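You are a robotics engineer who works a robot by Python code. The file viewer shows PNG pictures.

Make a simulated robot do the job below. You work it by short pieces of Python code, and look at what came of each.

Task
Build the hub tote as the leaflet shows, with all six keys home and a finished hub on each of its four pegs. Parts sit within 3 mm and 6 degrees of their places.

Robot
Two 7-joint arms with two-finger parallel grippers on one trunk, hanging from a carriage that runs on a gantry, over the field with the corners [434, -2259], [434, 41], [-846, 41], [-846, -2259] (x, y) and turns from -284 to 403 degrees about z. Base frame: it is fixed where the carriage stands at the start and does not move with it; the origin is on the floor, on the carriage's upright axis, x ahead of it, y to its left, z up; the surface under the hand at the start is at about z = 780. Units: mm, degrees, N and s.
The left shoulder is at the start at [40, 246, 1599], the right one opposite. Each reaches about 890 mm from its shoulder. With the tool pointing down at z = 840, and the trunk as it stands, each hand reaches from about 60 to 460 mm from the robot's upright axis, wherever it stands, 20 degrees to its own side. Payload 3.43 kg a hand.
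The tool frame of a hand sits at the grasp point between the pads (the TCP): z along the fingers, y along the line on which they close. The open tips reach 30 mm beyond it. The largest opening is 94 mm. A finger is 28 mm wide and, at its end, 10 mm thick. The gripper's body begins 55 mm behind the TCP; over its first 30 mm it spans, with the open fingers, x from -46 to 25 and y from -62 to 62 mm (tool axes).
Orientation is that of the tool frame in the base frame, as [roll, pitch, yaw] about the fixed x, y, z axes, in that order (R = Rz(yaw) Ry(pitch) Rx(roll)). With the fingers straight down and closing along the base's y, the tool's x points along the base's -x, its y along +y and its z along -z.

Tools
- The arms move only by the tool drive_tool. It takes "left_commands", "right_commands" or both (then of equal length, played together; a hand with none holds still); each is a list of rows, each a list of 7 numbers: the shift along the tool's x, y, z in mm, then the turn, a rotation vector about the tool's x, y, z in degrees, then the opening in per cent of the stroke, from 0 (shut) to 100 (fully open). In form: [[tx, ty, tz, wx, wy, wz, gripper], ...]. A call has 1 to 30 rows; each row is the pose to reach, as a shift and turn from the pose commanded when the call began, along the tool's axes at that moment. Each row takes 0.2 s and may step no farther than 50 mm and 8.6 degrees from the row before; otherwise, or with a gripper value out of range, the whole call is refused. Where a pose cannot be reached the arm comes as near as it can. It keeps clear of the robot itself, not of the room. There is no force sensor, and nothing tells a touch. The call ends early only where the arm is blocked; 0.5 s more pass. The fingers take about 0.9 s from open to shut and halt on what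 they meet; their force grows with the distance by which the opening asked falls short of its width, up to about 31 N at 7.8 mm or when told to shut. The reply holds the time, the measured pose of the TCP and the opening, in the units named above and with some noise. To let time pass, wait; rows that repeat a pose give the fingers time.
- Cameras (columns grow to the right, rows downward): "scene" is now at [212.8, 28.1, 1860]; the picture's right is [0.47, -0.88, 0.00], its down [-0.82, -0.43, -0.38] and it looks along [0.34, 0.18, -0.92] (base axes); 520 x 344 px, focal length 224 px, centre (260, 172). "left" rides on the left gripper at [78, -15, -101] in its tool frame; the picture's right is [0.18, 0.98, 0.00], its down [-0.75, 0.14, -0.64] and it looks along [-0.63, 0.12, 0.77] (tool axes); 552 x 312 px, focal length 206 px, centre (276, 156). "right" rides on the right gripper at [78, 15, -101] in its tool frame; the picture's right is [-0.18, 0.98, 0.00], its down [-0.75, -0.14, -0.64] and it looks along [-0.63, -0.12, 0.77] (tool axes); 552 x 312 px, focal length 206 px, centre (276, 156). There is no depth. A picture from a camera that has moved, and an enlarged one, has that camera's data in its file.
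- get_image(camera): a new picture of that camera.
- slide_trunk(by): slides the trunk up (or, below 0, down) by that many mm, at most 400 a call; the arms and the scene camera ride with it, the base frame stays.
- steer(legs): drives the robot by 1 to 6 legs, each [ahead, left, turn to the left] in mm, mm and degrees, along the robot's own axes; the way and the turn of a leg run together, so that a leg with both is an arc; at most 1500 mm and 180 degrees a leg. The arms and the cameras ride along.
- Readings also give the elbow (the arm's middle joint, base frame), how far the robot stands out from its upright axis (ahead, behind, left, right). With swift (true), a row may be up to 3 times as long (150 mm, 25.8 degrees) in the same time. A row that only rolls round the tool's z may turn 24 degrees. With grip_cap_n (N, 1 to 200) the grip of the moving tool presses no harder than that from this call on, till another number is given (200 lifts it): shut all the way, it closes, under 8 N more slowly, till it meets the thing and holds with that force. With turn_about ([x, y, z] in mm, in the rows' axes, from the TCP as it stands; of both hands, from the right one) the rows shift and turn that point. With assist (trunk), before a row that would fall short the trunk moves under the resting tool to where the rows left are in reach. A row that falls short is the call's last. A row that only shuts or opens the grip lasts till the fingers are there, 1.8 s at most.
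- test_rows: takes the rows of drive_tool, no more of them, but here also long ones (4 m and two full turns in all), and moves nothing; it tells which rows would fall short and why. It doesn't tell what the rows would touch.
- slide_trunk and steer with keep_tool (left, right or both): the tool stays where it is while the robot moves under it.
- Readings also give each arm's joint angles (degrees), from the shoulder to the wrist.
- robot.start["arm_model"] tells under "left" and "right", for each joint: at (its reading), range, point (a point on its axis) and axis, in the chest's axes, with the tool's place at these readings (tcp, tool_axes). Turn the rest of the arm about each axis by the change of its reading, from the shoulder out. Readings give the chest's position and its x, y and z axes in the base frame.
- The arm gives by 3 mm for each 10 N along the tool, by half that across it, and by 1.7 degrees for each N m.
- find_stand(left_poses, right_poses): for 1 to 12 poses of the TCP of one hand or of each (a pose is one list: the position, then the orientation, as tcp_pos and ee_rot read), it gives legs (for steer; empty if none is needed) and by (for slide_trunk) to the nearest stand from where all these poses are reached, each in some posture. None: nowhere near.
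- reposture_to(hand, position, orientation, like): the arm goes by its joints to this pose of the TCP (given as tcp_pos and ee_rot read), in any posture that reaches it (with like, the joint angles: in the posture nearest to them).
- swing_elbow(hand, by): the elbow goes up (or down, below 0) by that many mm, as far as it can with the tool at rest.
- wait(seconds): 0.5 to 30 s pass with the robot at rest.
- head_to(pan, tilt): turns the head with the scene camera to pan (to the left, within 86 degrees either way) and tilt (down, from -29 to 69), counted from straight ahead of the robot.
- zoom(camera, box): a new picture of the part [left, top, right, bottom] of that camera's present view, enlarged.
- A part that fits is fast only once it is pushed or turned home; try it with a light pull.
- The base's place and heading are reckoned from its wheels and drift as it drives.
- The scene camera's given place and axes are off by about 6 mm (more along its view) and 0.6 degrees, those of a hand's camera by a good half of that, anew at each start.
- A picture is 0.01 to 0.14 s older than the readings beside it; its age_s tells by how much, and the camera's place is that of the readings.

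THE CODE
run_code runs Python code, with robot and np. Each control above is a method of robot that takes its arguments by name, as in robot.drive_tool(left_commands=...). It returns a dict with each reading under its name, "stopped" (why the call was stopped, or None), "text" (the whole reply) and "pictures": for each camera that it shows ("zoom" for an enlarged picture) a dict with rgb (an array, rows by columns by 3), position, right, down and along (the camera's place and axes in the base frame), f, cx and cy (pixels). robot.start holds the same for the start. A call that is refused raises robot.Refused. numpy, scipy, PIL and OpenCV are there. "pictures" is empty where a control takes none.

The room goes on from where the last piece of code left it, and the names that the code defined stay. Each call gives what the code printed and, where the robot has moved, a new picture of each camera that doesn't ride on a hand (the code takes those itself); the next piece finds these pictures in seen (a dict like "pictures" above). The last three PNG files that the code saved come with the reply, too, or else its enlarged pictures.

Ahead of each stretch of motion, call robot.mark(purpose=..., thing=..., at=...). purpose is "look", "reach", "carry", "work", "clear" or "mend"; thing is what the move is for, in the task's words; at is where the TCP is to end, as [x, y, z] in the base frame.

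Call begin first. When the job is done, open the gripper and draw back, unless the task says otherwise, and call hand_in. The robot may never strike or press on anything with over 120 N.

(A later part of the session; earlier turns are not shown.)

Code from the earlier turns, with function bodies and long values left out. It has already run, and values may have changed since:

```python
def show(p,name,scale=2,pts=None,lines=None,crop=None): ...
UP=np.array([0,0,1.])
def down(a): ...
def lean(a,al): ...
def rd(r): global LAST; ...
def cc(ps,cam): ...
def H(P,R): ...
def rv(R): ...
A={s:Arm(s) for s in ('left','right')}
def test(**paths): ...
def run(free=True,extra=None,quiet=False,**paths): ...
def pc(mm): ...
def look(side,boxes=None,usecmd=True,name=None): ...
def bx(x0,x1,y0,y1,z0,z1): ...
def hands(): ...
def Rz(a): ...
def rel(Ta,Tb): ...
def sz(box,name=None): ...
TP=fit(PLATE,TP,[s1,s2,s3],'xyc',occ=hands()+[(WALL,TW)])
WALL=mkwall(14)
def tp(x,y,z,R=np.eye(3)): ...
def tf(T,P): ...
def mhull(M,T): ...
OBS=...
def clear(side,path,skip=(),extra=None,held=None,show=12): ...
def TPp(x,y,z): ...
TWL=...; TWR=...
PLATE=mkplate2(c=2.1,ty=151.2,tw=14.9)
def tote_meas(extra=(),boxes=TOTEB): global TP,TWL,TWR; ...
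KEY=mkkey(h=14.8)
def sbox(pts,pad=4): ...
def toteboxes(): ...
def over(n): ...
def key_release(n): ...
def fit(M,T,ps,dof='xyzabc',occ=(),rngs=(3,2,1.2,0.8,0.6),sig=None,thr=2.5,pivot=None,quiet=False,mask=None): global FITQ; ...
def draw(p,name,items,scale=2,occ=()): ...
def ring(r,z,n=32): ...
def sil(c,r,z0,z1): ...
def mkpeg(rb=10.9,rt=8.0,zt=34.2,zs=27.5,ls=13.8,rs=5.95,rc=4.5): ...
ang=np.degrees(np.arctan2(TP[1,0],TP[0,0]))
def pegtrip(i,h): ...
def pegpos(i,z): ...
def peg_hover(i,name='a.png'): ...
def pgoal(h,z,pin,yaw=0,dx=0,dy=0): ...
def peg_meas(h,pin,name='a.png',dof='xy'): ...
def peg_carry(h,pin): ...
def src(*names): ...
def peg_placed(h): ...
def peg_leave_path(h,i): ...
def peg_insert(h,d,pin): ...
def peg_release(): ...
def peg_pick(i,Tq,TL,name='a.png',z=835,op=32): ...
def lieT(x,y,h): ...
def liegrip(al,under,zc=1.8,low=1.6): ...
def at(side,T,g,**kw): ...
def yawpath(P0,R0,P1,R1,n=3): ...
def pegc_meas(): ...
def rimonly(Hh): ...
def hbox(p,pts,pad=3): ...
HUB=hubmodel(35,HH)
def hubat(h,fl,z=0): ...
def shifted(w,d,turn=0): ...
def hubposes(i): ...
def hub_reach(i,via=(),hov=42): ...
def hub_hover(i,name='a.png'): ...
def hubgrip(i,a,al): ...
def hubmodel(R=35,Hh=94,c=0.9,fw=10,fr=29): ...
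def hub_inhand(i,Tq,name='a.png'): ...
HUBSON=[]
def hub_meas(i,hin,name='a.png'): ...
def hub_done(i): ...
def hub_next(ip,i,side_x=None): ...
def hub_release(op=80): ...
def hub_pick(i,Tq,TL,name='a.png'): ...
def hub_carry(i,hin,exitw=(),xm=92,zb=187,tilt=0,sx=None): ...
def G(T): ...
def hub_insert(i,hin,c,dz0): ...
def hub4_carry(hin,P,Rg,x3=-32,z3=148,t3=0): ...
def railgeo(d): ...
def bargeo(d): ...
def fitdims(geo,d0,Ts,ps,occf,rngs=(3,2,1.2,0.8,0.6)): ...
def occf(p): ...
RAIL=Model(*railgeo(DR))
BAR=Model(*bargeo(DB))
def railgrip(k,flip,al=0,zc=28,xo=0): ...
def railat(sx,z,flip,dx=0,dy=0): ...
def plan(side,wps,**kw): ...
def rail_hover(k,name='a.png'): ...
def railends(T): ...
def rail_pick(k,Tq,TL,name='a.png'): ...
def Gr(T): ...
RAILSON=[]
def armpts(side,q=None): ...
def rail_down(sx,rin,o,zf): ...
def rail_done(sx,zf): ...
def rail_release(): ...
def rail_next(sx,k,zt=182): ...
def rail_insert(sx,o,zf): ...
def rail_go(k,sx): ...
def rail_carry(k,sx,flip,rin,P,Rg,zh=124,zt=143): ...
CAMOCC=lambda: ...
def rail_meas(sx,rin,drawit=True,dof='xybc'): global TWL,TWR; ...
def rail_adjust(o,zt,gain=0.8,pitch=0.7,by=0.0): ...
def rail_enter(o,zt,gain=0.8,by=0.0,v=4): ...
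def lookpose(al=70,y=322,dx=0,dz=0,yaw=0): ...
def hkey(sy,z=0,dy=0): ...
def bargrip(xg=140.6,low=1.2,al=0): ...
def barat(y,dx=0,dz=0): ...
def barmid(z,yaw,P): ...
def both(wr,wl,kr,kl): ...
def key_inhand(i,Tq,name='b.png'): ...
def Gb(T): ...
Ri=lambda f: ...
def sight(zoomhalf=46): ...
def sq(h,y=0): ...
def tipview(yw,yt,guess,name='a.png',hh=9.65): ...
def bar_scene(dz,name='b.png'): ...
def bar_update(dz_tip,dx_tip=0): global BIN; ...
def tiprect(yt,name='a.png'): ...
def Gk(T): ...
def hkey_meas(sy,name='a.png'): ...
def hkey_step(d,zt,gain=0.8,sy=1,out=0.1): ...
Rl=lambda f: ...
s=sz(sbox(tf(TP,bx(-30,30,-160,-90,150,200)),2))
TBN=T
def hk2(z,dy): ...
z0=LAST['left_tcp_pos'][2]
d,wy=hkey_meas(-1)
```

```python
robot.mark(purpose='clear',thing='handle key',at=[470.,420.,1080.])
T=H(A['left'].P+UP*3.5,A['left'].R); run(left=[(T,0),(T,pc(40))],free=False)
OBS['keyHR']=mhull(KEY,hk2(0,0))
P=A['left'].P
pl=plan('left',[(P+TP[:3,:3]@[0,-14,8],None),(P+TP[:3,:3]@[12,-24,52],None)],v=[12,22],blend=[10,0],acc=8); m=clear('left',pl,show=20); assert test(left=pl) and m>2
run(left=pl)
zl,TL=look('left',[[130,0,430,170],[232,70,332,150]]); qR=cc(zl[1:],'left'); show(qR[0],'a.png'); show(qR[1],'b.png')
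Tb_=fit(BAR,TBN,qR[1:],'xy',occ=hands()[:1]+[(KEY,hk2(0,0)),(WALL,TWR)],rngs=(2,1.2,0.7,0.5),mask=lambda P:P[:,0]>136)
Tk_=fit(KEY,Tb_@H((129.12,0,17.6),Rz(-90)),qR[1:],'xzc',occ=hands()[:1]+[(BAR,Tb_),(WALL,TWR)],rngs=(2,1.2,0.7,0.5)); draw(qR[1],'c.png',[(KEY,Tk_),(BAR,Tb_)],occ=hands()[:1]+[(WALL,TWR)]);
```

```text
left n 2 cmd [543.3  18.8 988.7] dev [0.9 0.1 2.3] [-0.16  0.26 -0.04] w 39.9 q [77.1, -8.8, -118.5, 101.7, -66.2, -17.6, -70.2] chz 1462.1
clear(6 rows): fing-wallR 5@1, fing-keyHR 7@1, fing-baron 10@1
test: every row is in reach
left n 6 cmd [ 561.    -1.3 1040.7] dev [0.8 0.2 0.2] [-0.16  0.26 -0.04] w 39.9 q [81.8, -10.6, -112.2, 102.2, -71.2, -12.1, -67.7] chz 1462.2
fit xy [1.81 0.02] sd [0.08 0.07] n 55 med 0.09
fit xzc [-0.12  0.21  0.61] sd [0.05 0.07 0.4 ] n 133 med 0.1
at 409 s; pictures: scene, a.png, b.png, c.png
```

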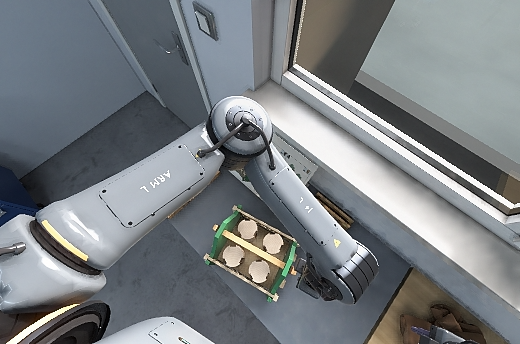

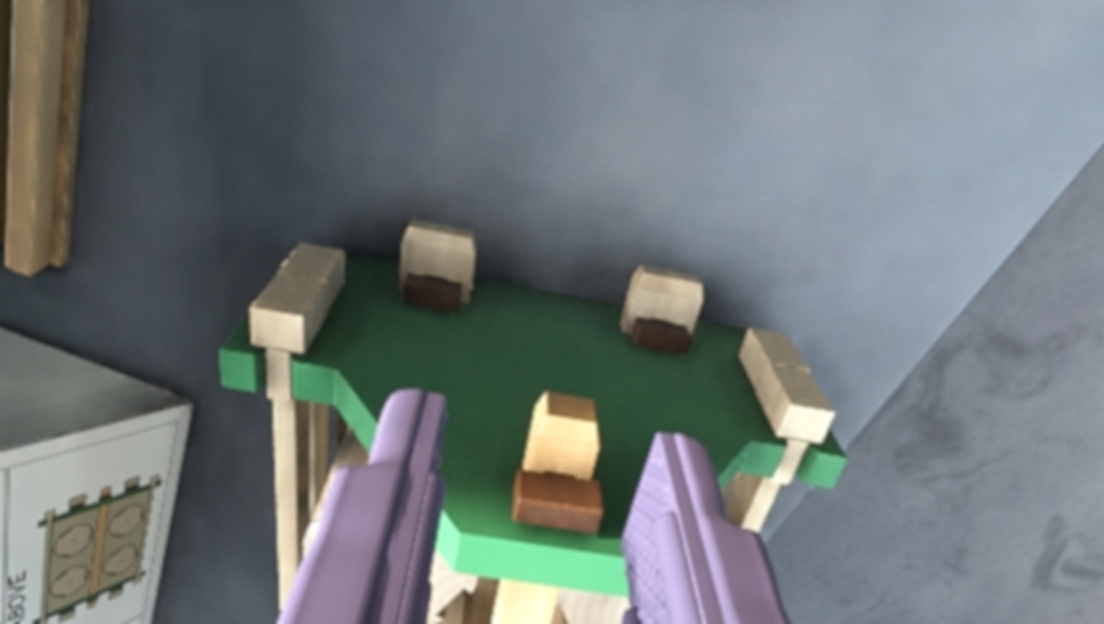

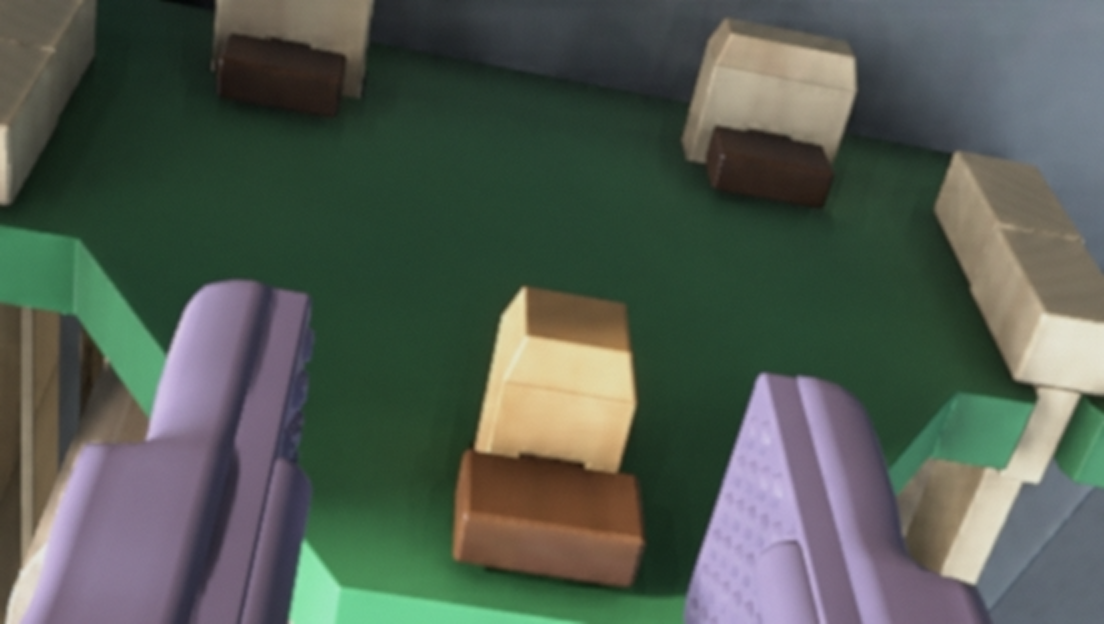

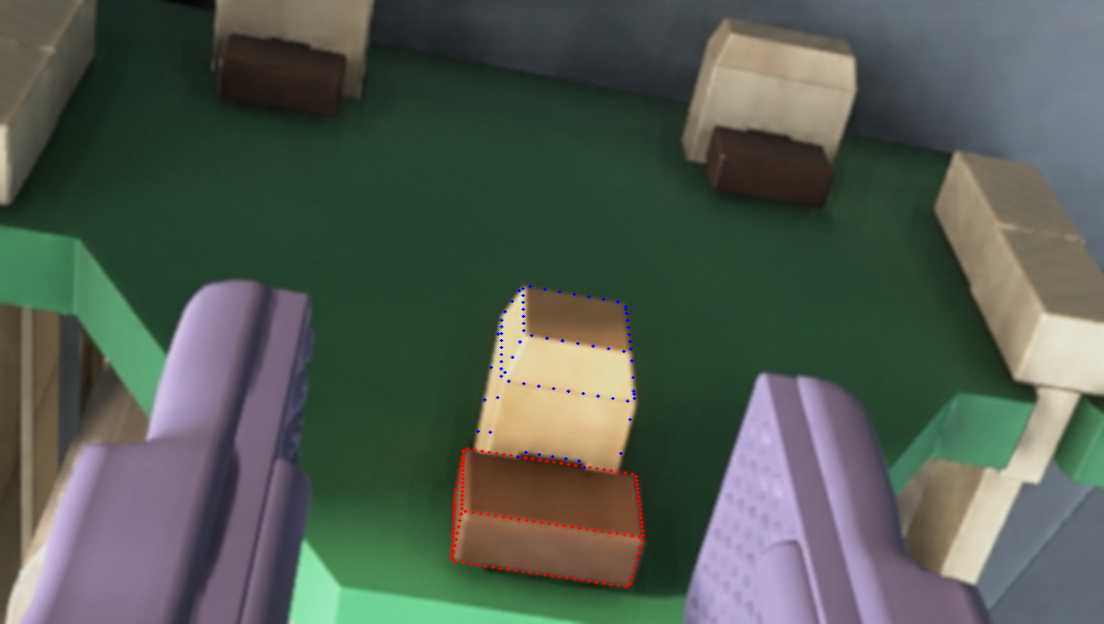

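```python
wl=[(TPp(70,-110,268),down(-50)),(TPp(80,125,268),down(22)),(TPp(15,250,262),lean(ang+85,12))]
pl=plan('left',wl,v=[36,42,38],blend=[35,40,0],acc=11,w=8.2); m=clear('left',pl,show=35); assert test(left=pl) and m>15
robot.mark(purpose='clear',thing='hub tote',at=[float(v) for v in wl[-1][0]])
run(left=pl)
zl,TL=look('left',[[160,40,400,190]]); qL=cc(zl[1:],'left'); show(qL[0],'a.png')
ex=[(HUB(s,T),T) for T in HUBSON]+[(RAIL,T) for T in RAILSON]+[(BAR,TBN)]
ss=tote_meas(boxes=toteboxes(),extra=ex)
s=sz(sbox(tf(TP,bx(-116,116,-152,152,0,200)),2),'b.png')
sb=[sz(sbox(tf(TBN,bx(k*110,k*155,-22,22,0,40)),2)) for k in (-1,1)]
KH=[(KEY,hkey(1,-0.8)),(KEY,hk2(0,0))]
T=fit(BAR,TBN,sb,'xyc',occ=[(WALL,TWL),(WALL,TWR)]+KH,rngs=(2.5,1.5,1,0.6),quiet=True); print('bar',rel(barat(0,dx=-0.1),T),FITQ); TBN=T
for (M,T0),p in zip(KH,sb):
    T=fit(KEY,T0,[p],'xyc',occ=[(WALL,TWL),(WALL,TWR),(BAR,TBN)],rngs=(2,1.2,0.7),quiet=True); X=np.linalg.inv(TP)@T; print('handle key',X[:3,3].round(1),np.degrees(np.arctan2(X[1,0],X[0,0])).round(1),FITQ)
for T0 in RAILSON[2:]:
    se=railends(T0); T=fit(RAIL,T0,se,'xyc',occ=[(WALL,TWL),(WALL,TWR)],rngs=(2,1.2,0.7),quiet=True,mask=lambda P:abs(P[:,0])>100); X=np.linalg.inv(TP)@T; print('upper rail',X[:3,3].round(1),np.degrees(np.arctan2(X[1,0],X[0,0])).round(2),FITQ)
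for h in 'abcd':
    T=hubat(h,30); p=sz(sbox(tf(T,bx(-40,40,-40,40,0,94)),2)); T2=fit(HUB,T,[p],'xyc',occ=[(WALL,TWL),(WALL,TWR),(BAR,TBN)]+[(RAIL,X) for X in RAILSON],rngs=(2,1.2,0.7),quiet=True); print('hub',h,(np.linalg.inv(TP)@T2)[:3,3].round(1),rel(T,T2)[1][2],FITQ)
pl_=sz(sbox(bx(680,800,163,600,780,1050),2),'c.png')
```

```text
clear(26 rows): fing-wallR 31@1
test: every row is in reach
left n 26 cmd [ 458.3  402.7 1041.8] dev [ 1.4 -0.7  0. ] [ 0.02 -0.1   0.28] w 39.9 q [77.4, 82.9, -113.0, 130.4, -55.0, -13.8, 34.8] chz 1459.6
plate moved (array([0.04, 0.04, 0.  ]), array([ 0.  ,  0.  , -0.01]))
  wall (array([ -0.35, 117.98,   0.  ]), array([ 0.35, -0.  ,  0.13]))
  wall (array([  -0.17, -118.33,    0.  ]), array([ 0.02,  0.  , -0.01]))
bar (array([ 1.65, -0.4 , -0.6 ]), array([0.  , 0.  , 0.13])) (127, 0.13050272528489898)
handle key [ -0.7 128.1 178.2] 0.1 (59, 0.05938282570076141)
handle key [  -0.6 -130.1  178.3] -179.7 (78, 0.12355925953303648)
upper rail [96.2 -0.3 76. ] -90.09 (185, 0.14838864791236764)
upper rail [-95.9  -0.2  76. ] -89.97 (198, 0.16236037748473248)
hub a [-50.2 -49.   34. ] 0.12 (183, 0.08792260515330015)
hub b [ 50.2 -49.7  34. ] 0.69 (292, 0.24881429490561724)
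hub c [-49.8  50.8  34. ] 0.16 (311, 0.1506704593671344)
hub d [50.2 50.6 34. ] -0.05 (276, 0.20634135716739177)
at 415 s; pictures: scene, a.png, b.png, c.png
```

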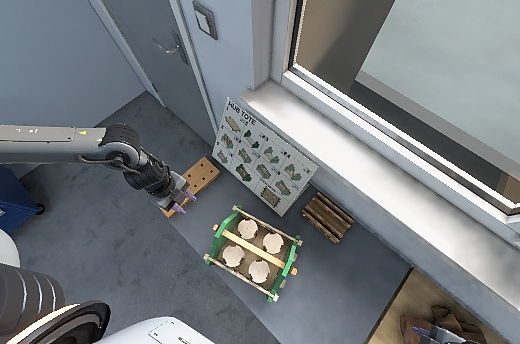

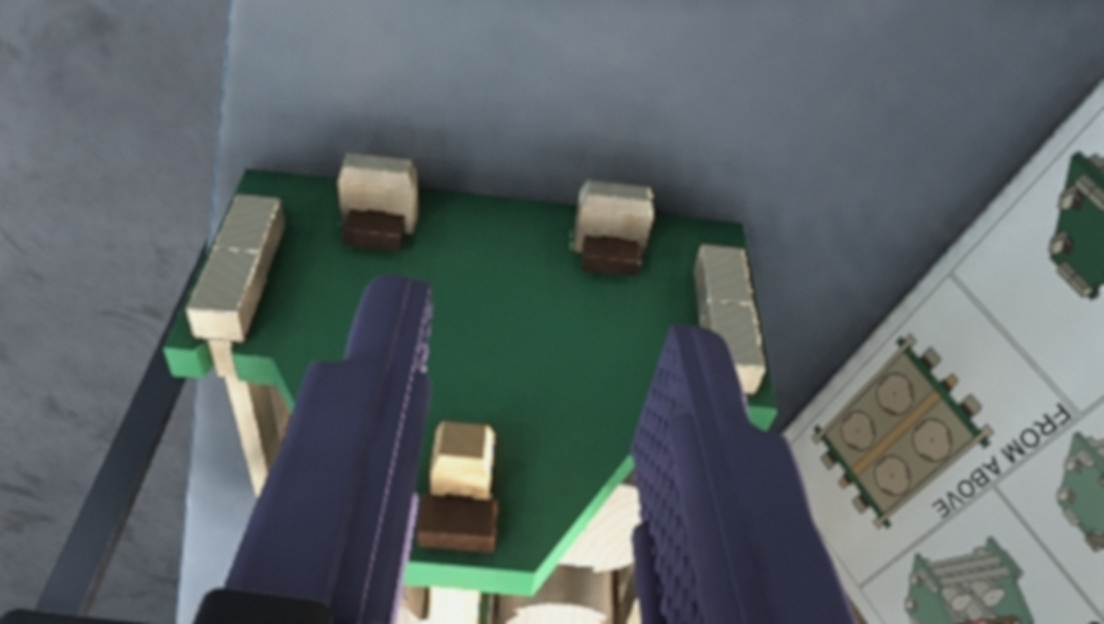

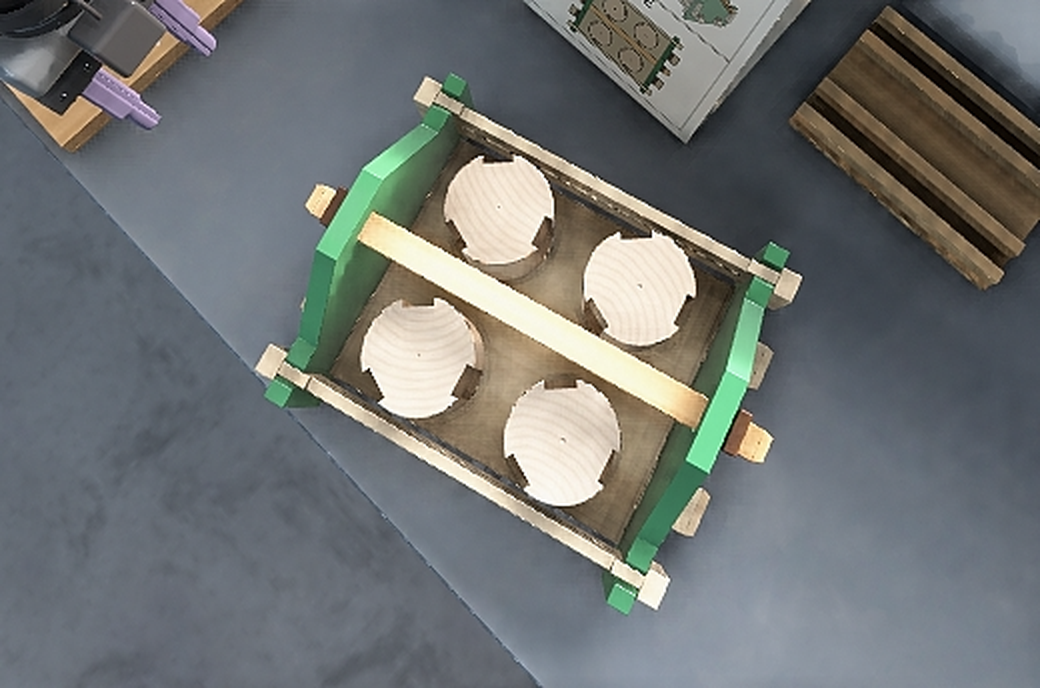

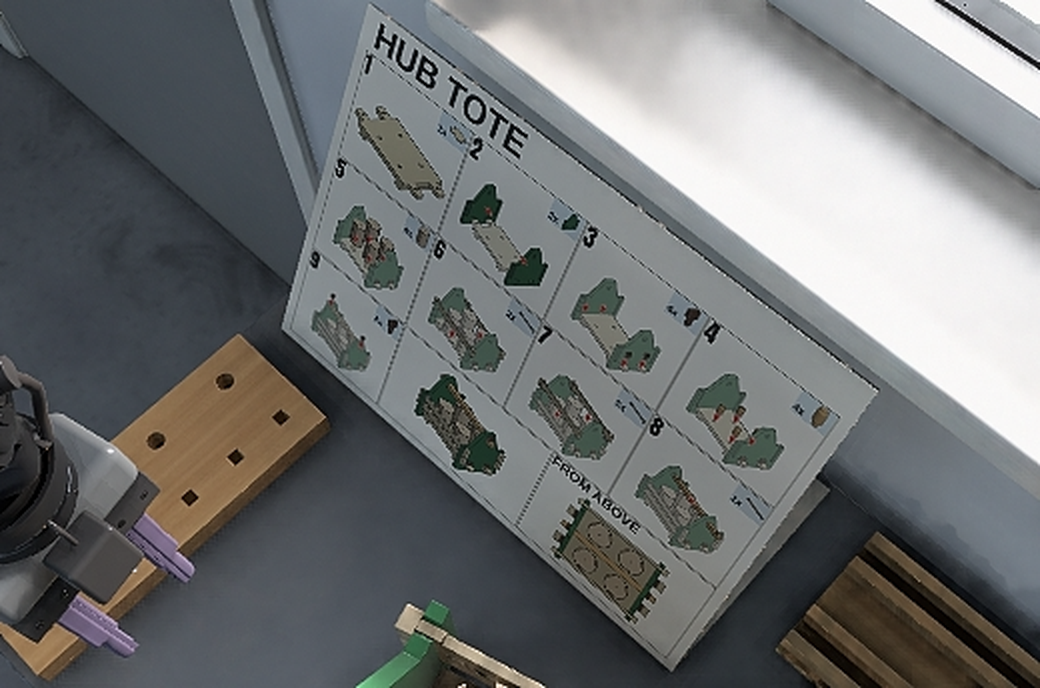

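```python
zl,TL=look('left',[[220,50,330,112],[300,60,410,122],[220,130,320,190]]); qq=cc(zl[1:],'left')
def keydepth(ps,sy,W):
    oc=hands()[:1] if sy>0 else []
    Tp=fit(PLATE,TP,ps,'xy',occ=oc+[(WALL,W)]+[(KEY,tp(x,sy*129.3,34)) for x in (-45,45)],rngs=(2.5,1.5,1,0.6),mask=lambda P:sy*P[:,1]>135,quiet=True)
    hs_=PLATE.P[(sy*PLATE.P[:,1]>123)&(sy*PLATE.P[:,1]<135)&(PLATE.P[:,2]>33)]; xs=np.abs(hs_[:,0]); xk=np.median(xs)
    for x in (-xk,xk):
        T=fit(KEY,Tp@H((x,sy*129.3,34),np.eye(3)),ps,'xzc',occ=oc+[(WALL,W)],rngs=(2,1.2,0.7),quiet=True); X=np.linalg.inv(Tp)@T; print('floor key',sy,X[:3,3].round(1),rv(X[:3,:3])[2].round(1),FITQ)
keydepth(qL+qq[:2],1,TWL); keydepth(qR,-1,TWR)
Tb_=fit(BAR,TBN,qq[2:],'xy',occ=hands()[:1]+[(KEY,hkey(1,-0.8,-1.4)),(WALL,TWL)],rngs=(2,1.2,0.7,0.5),mask=lambda P:P[:,0]<-136,quiet=True)
Tk_=fit(KEY,Tb_@H((-129.6,0,17.6),Rz(-90)),qq[2:],'xzc',occ=hands()[:1]+[(BAR,Tb_),(WALL,TWL)],rngs=(2,1.2,0.7,0.5)); show(qq[2],'a.png'); show(qq[0],'b.png')
print(LAST['left_grip_width'],LAST['right_grip_width'],LAST['left_tcp_pos'],LAST['right_tcp_pos'])
```

```text
floor key 1 [-50.  129.3  33.9] -0.0 (264, 0.2371523373125984)
floor key 1 [ 49.7 129.3  34.2] 1.1 (265, 0.2444319638371585)
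floor key -1 [ -50.1 -129.3   34.7] -1.3 (158, 0.310629598704212)
floor key -1 [  49.7 -129.3   33.6] 0.3 (172, 0.22684100398903634)
fit xzc [-0.56  0.91  0.54] sd [0.04 0.05 0.49] n 136 med 0.07
39.9 34.5 [459.7, 402.0, 1041.8] [635.1, -329.2, 999.1]
at 415 s; pictures: a.png, b.png
```

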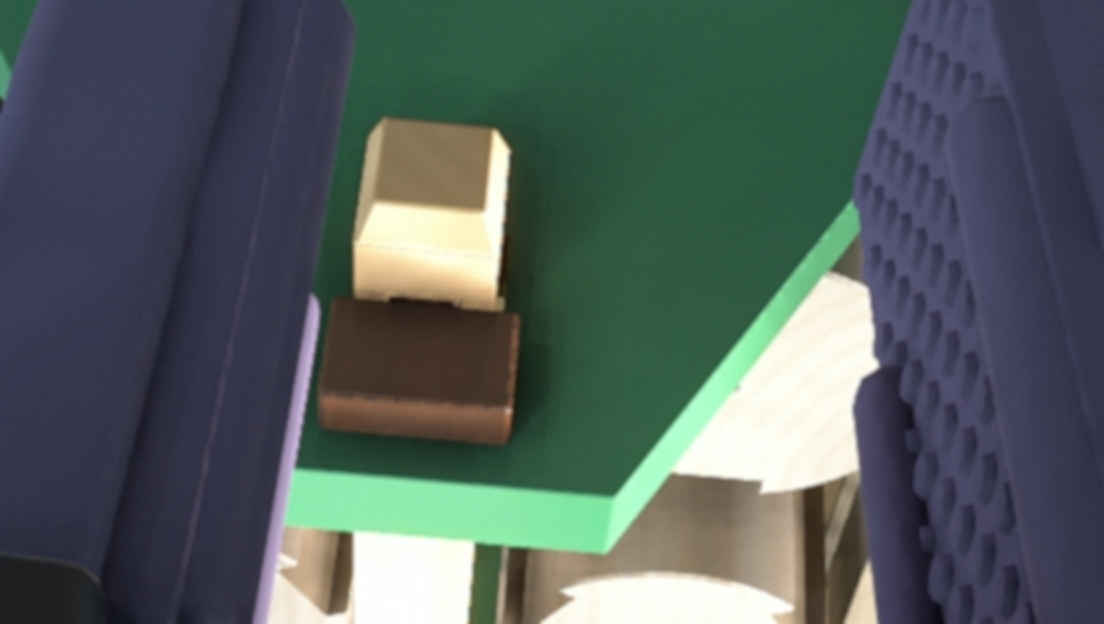

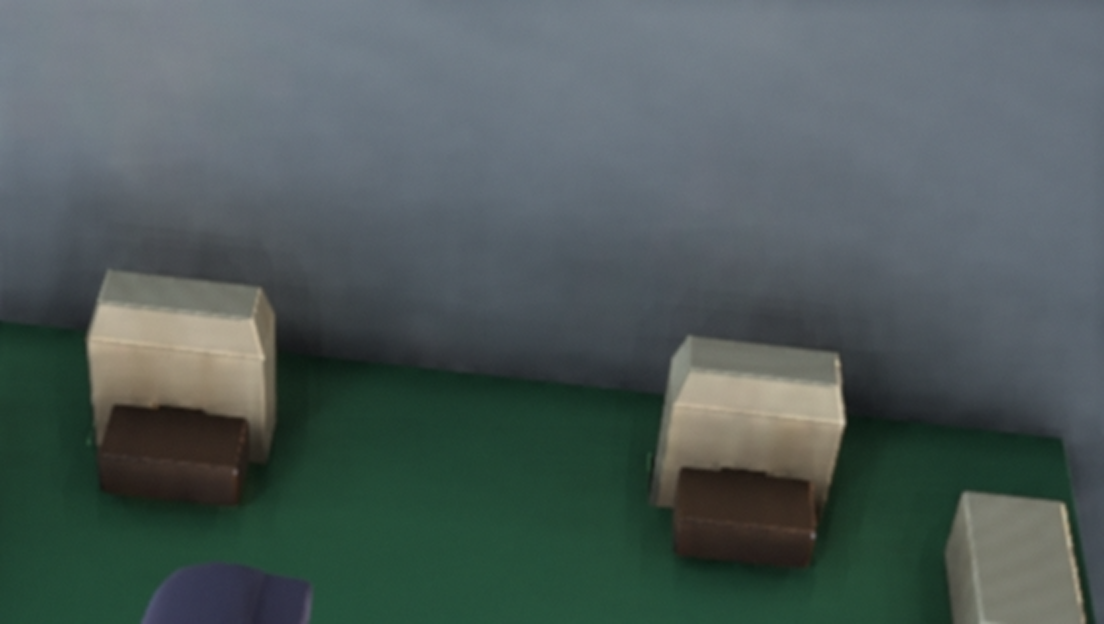

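Request:
hand_in()

```text
Handed in.
```

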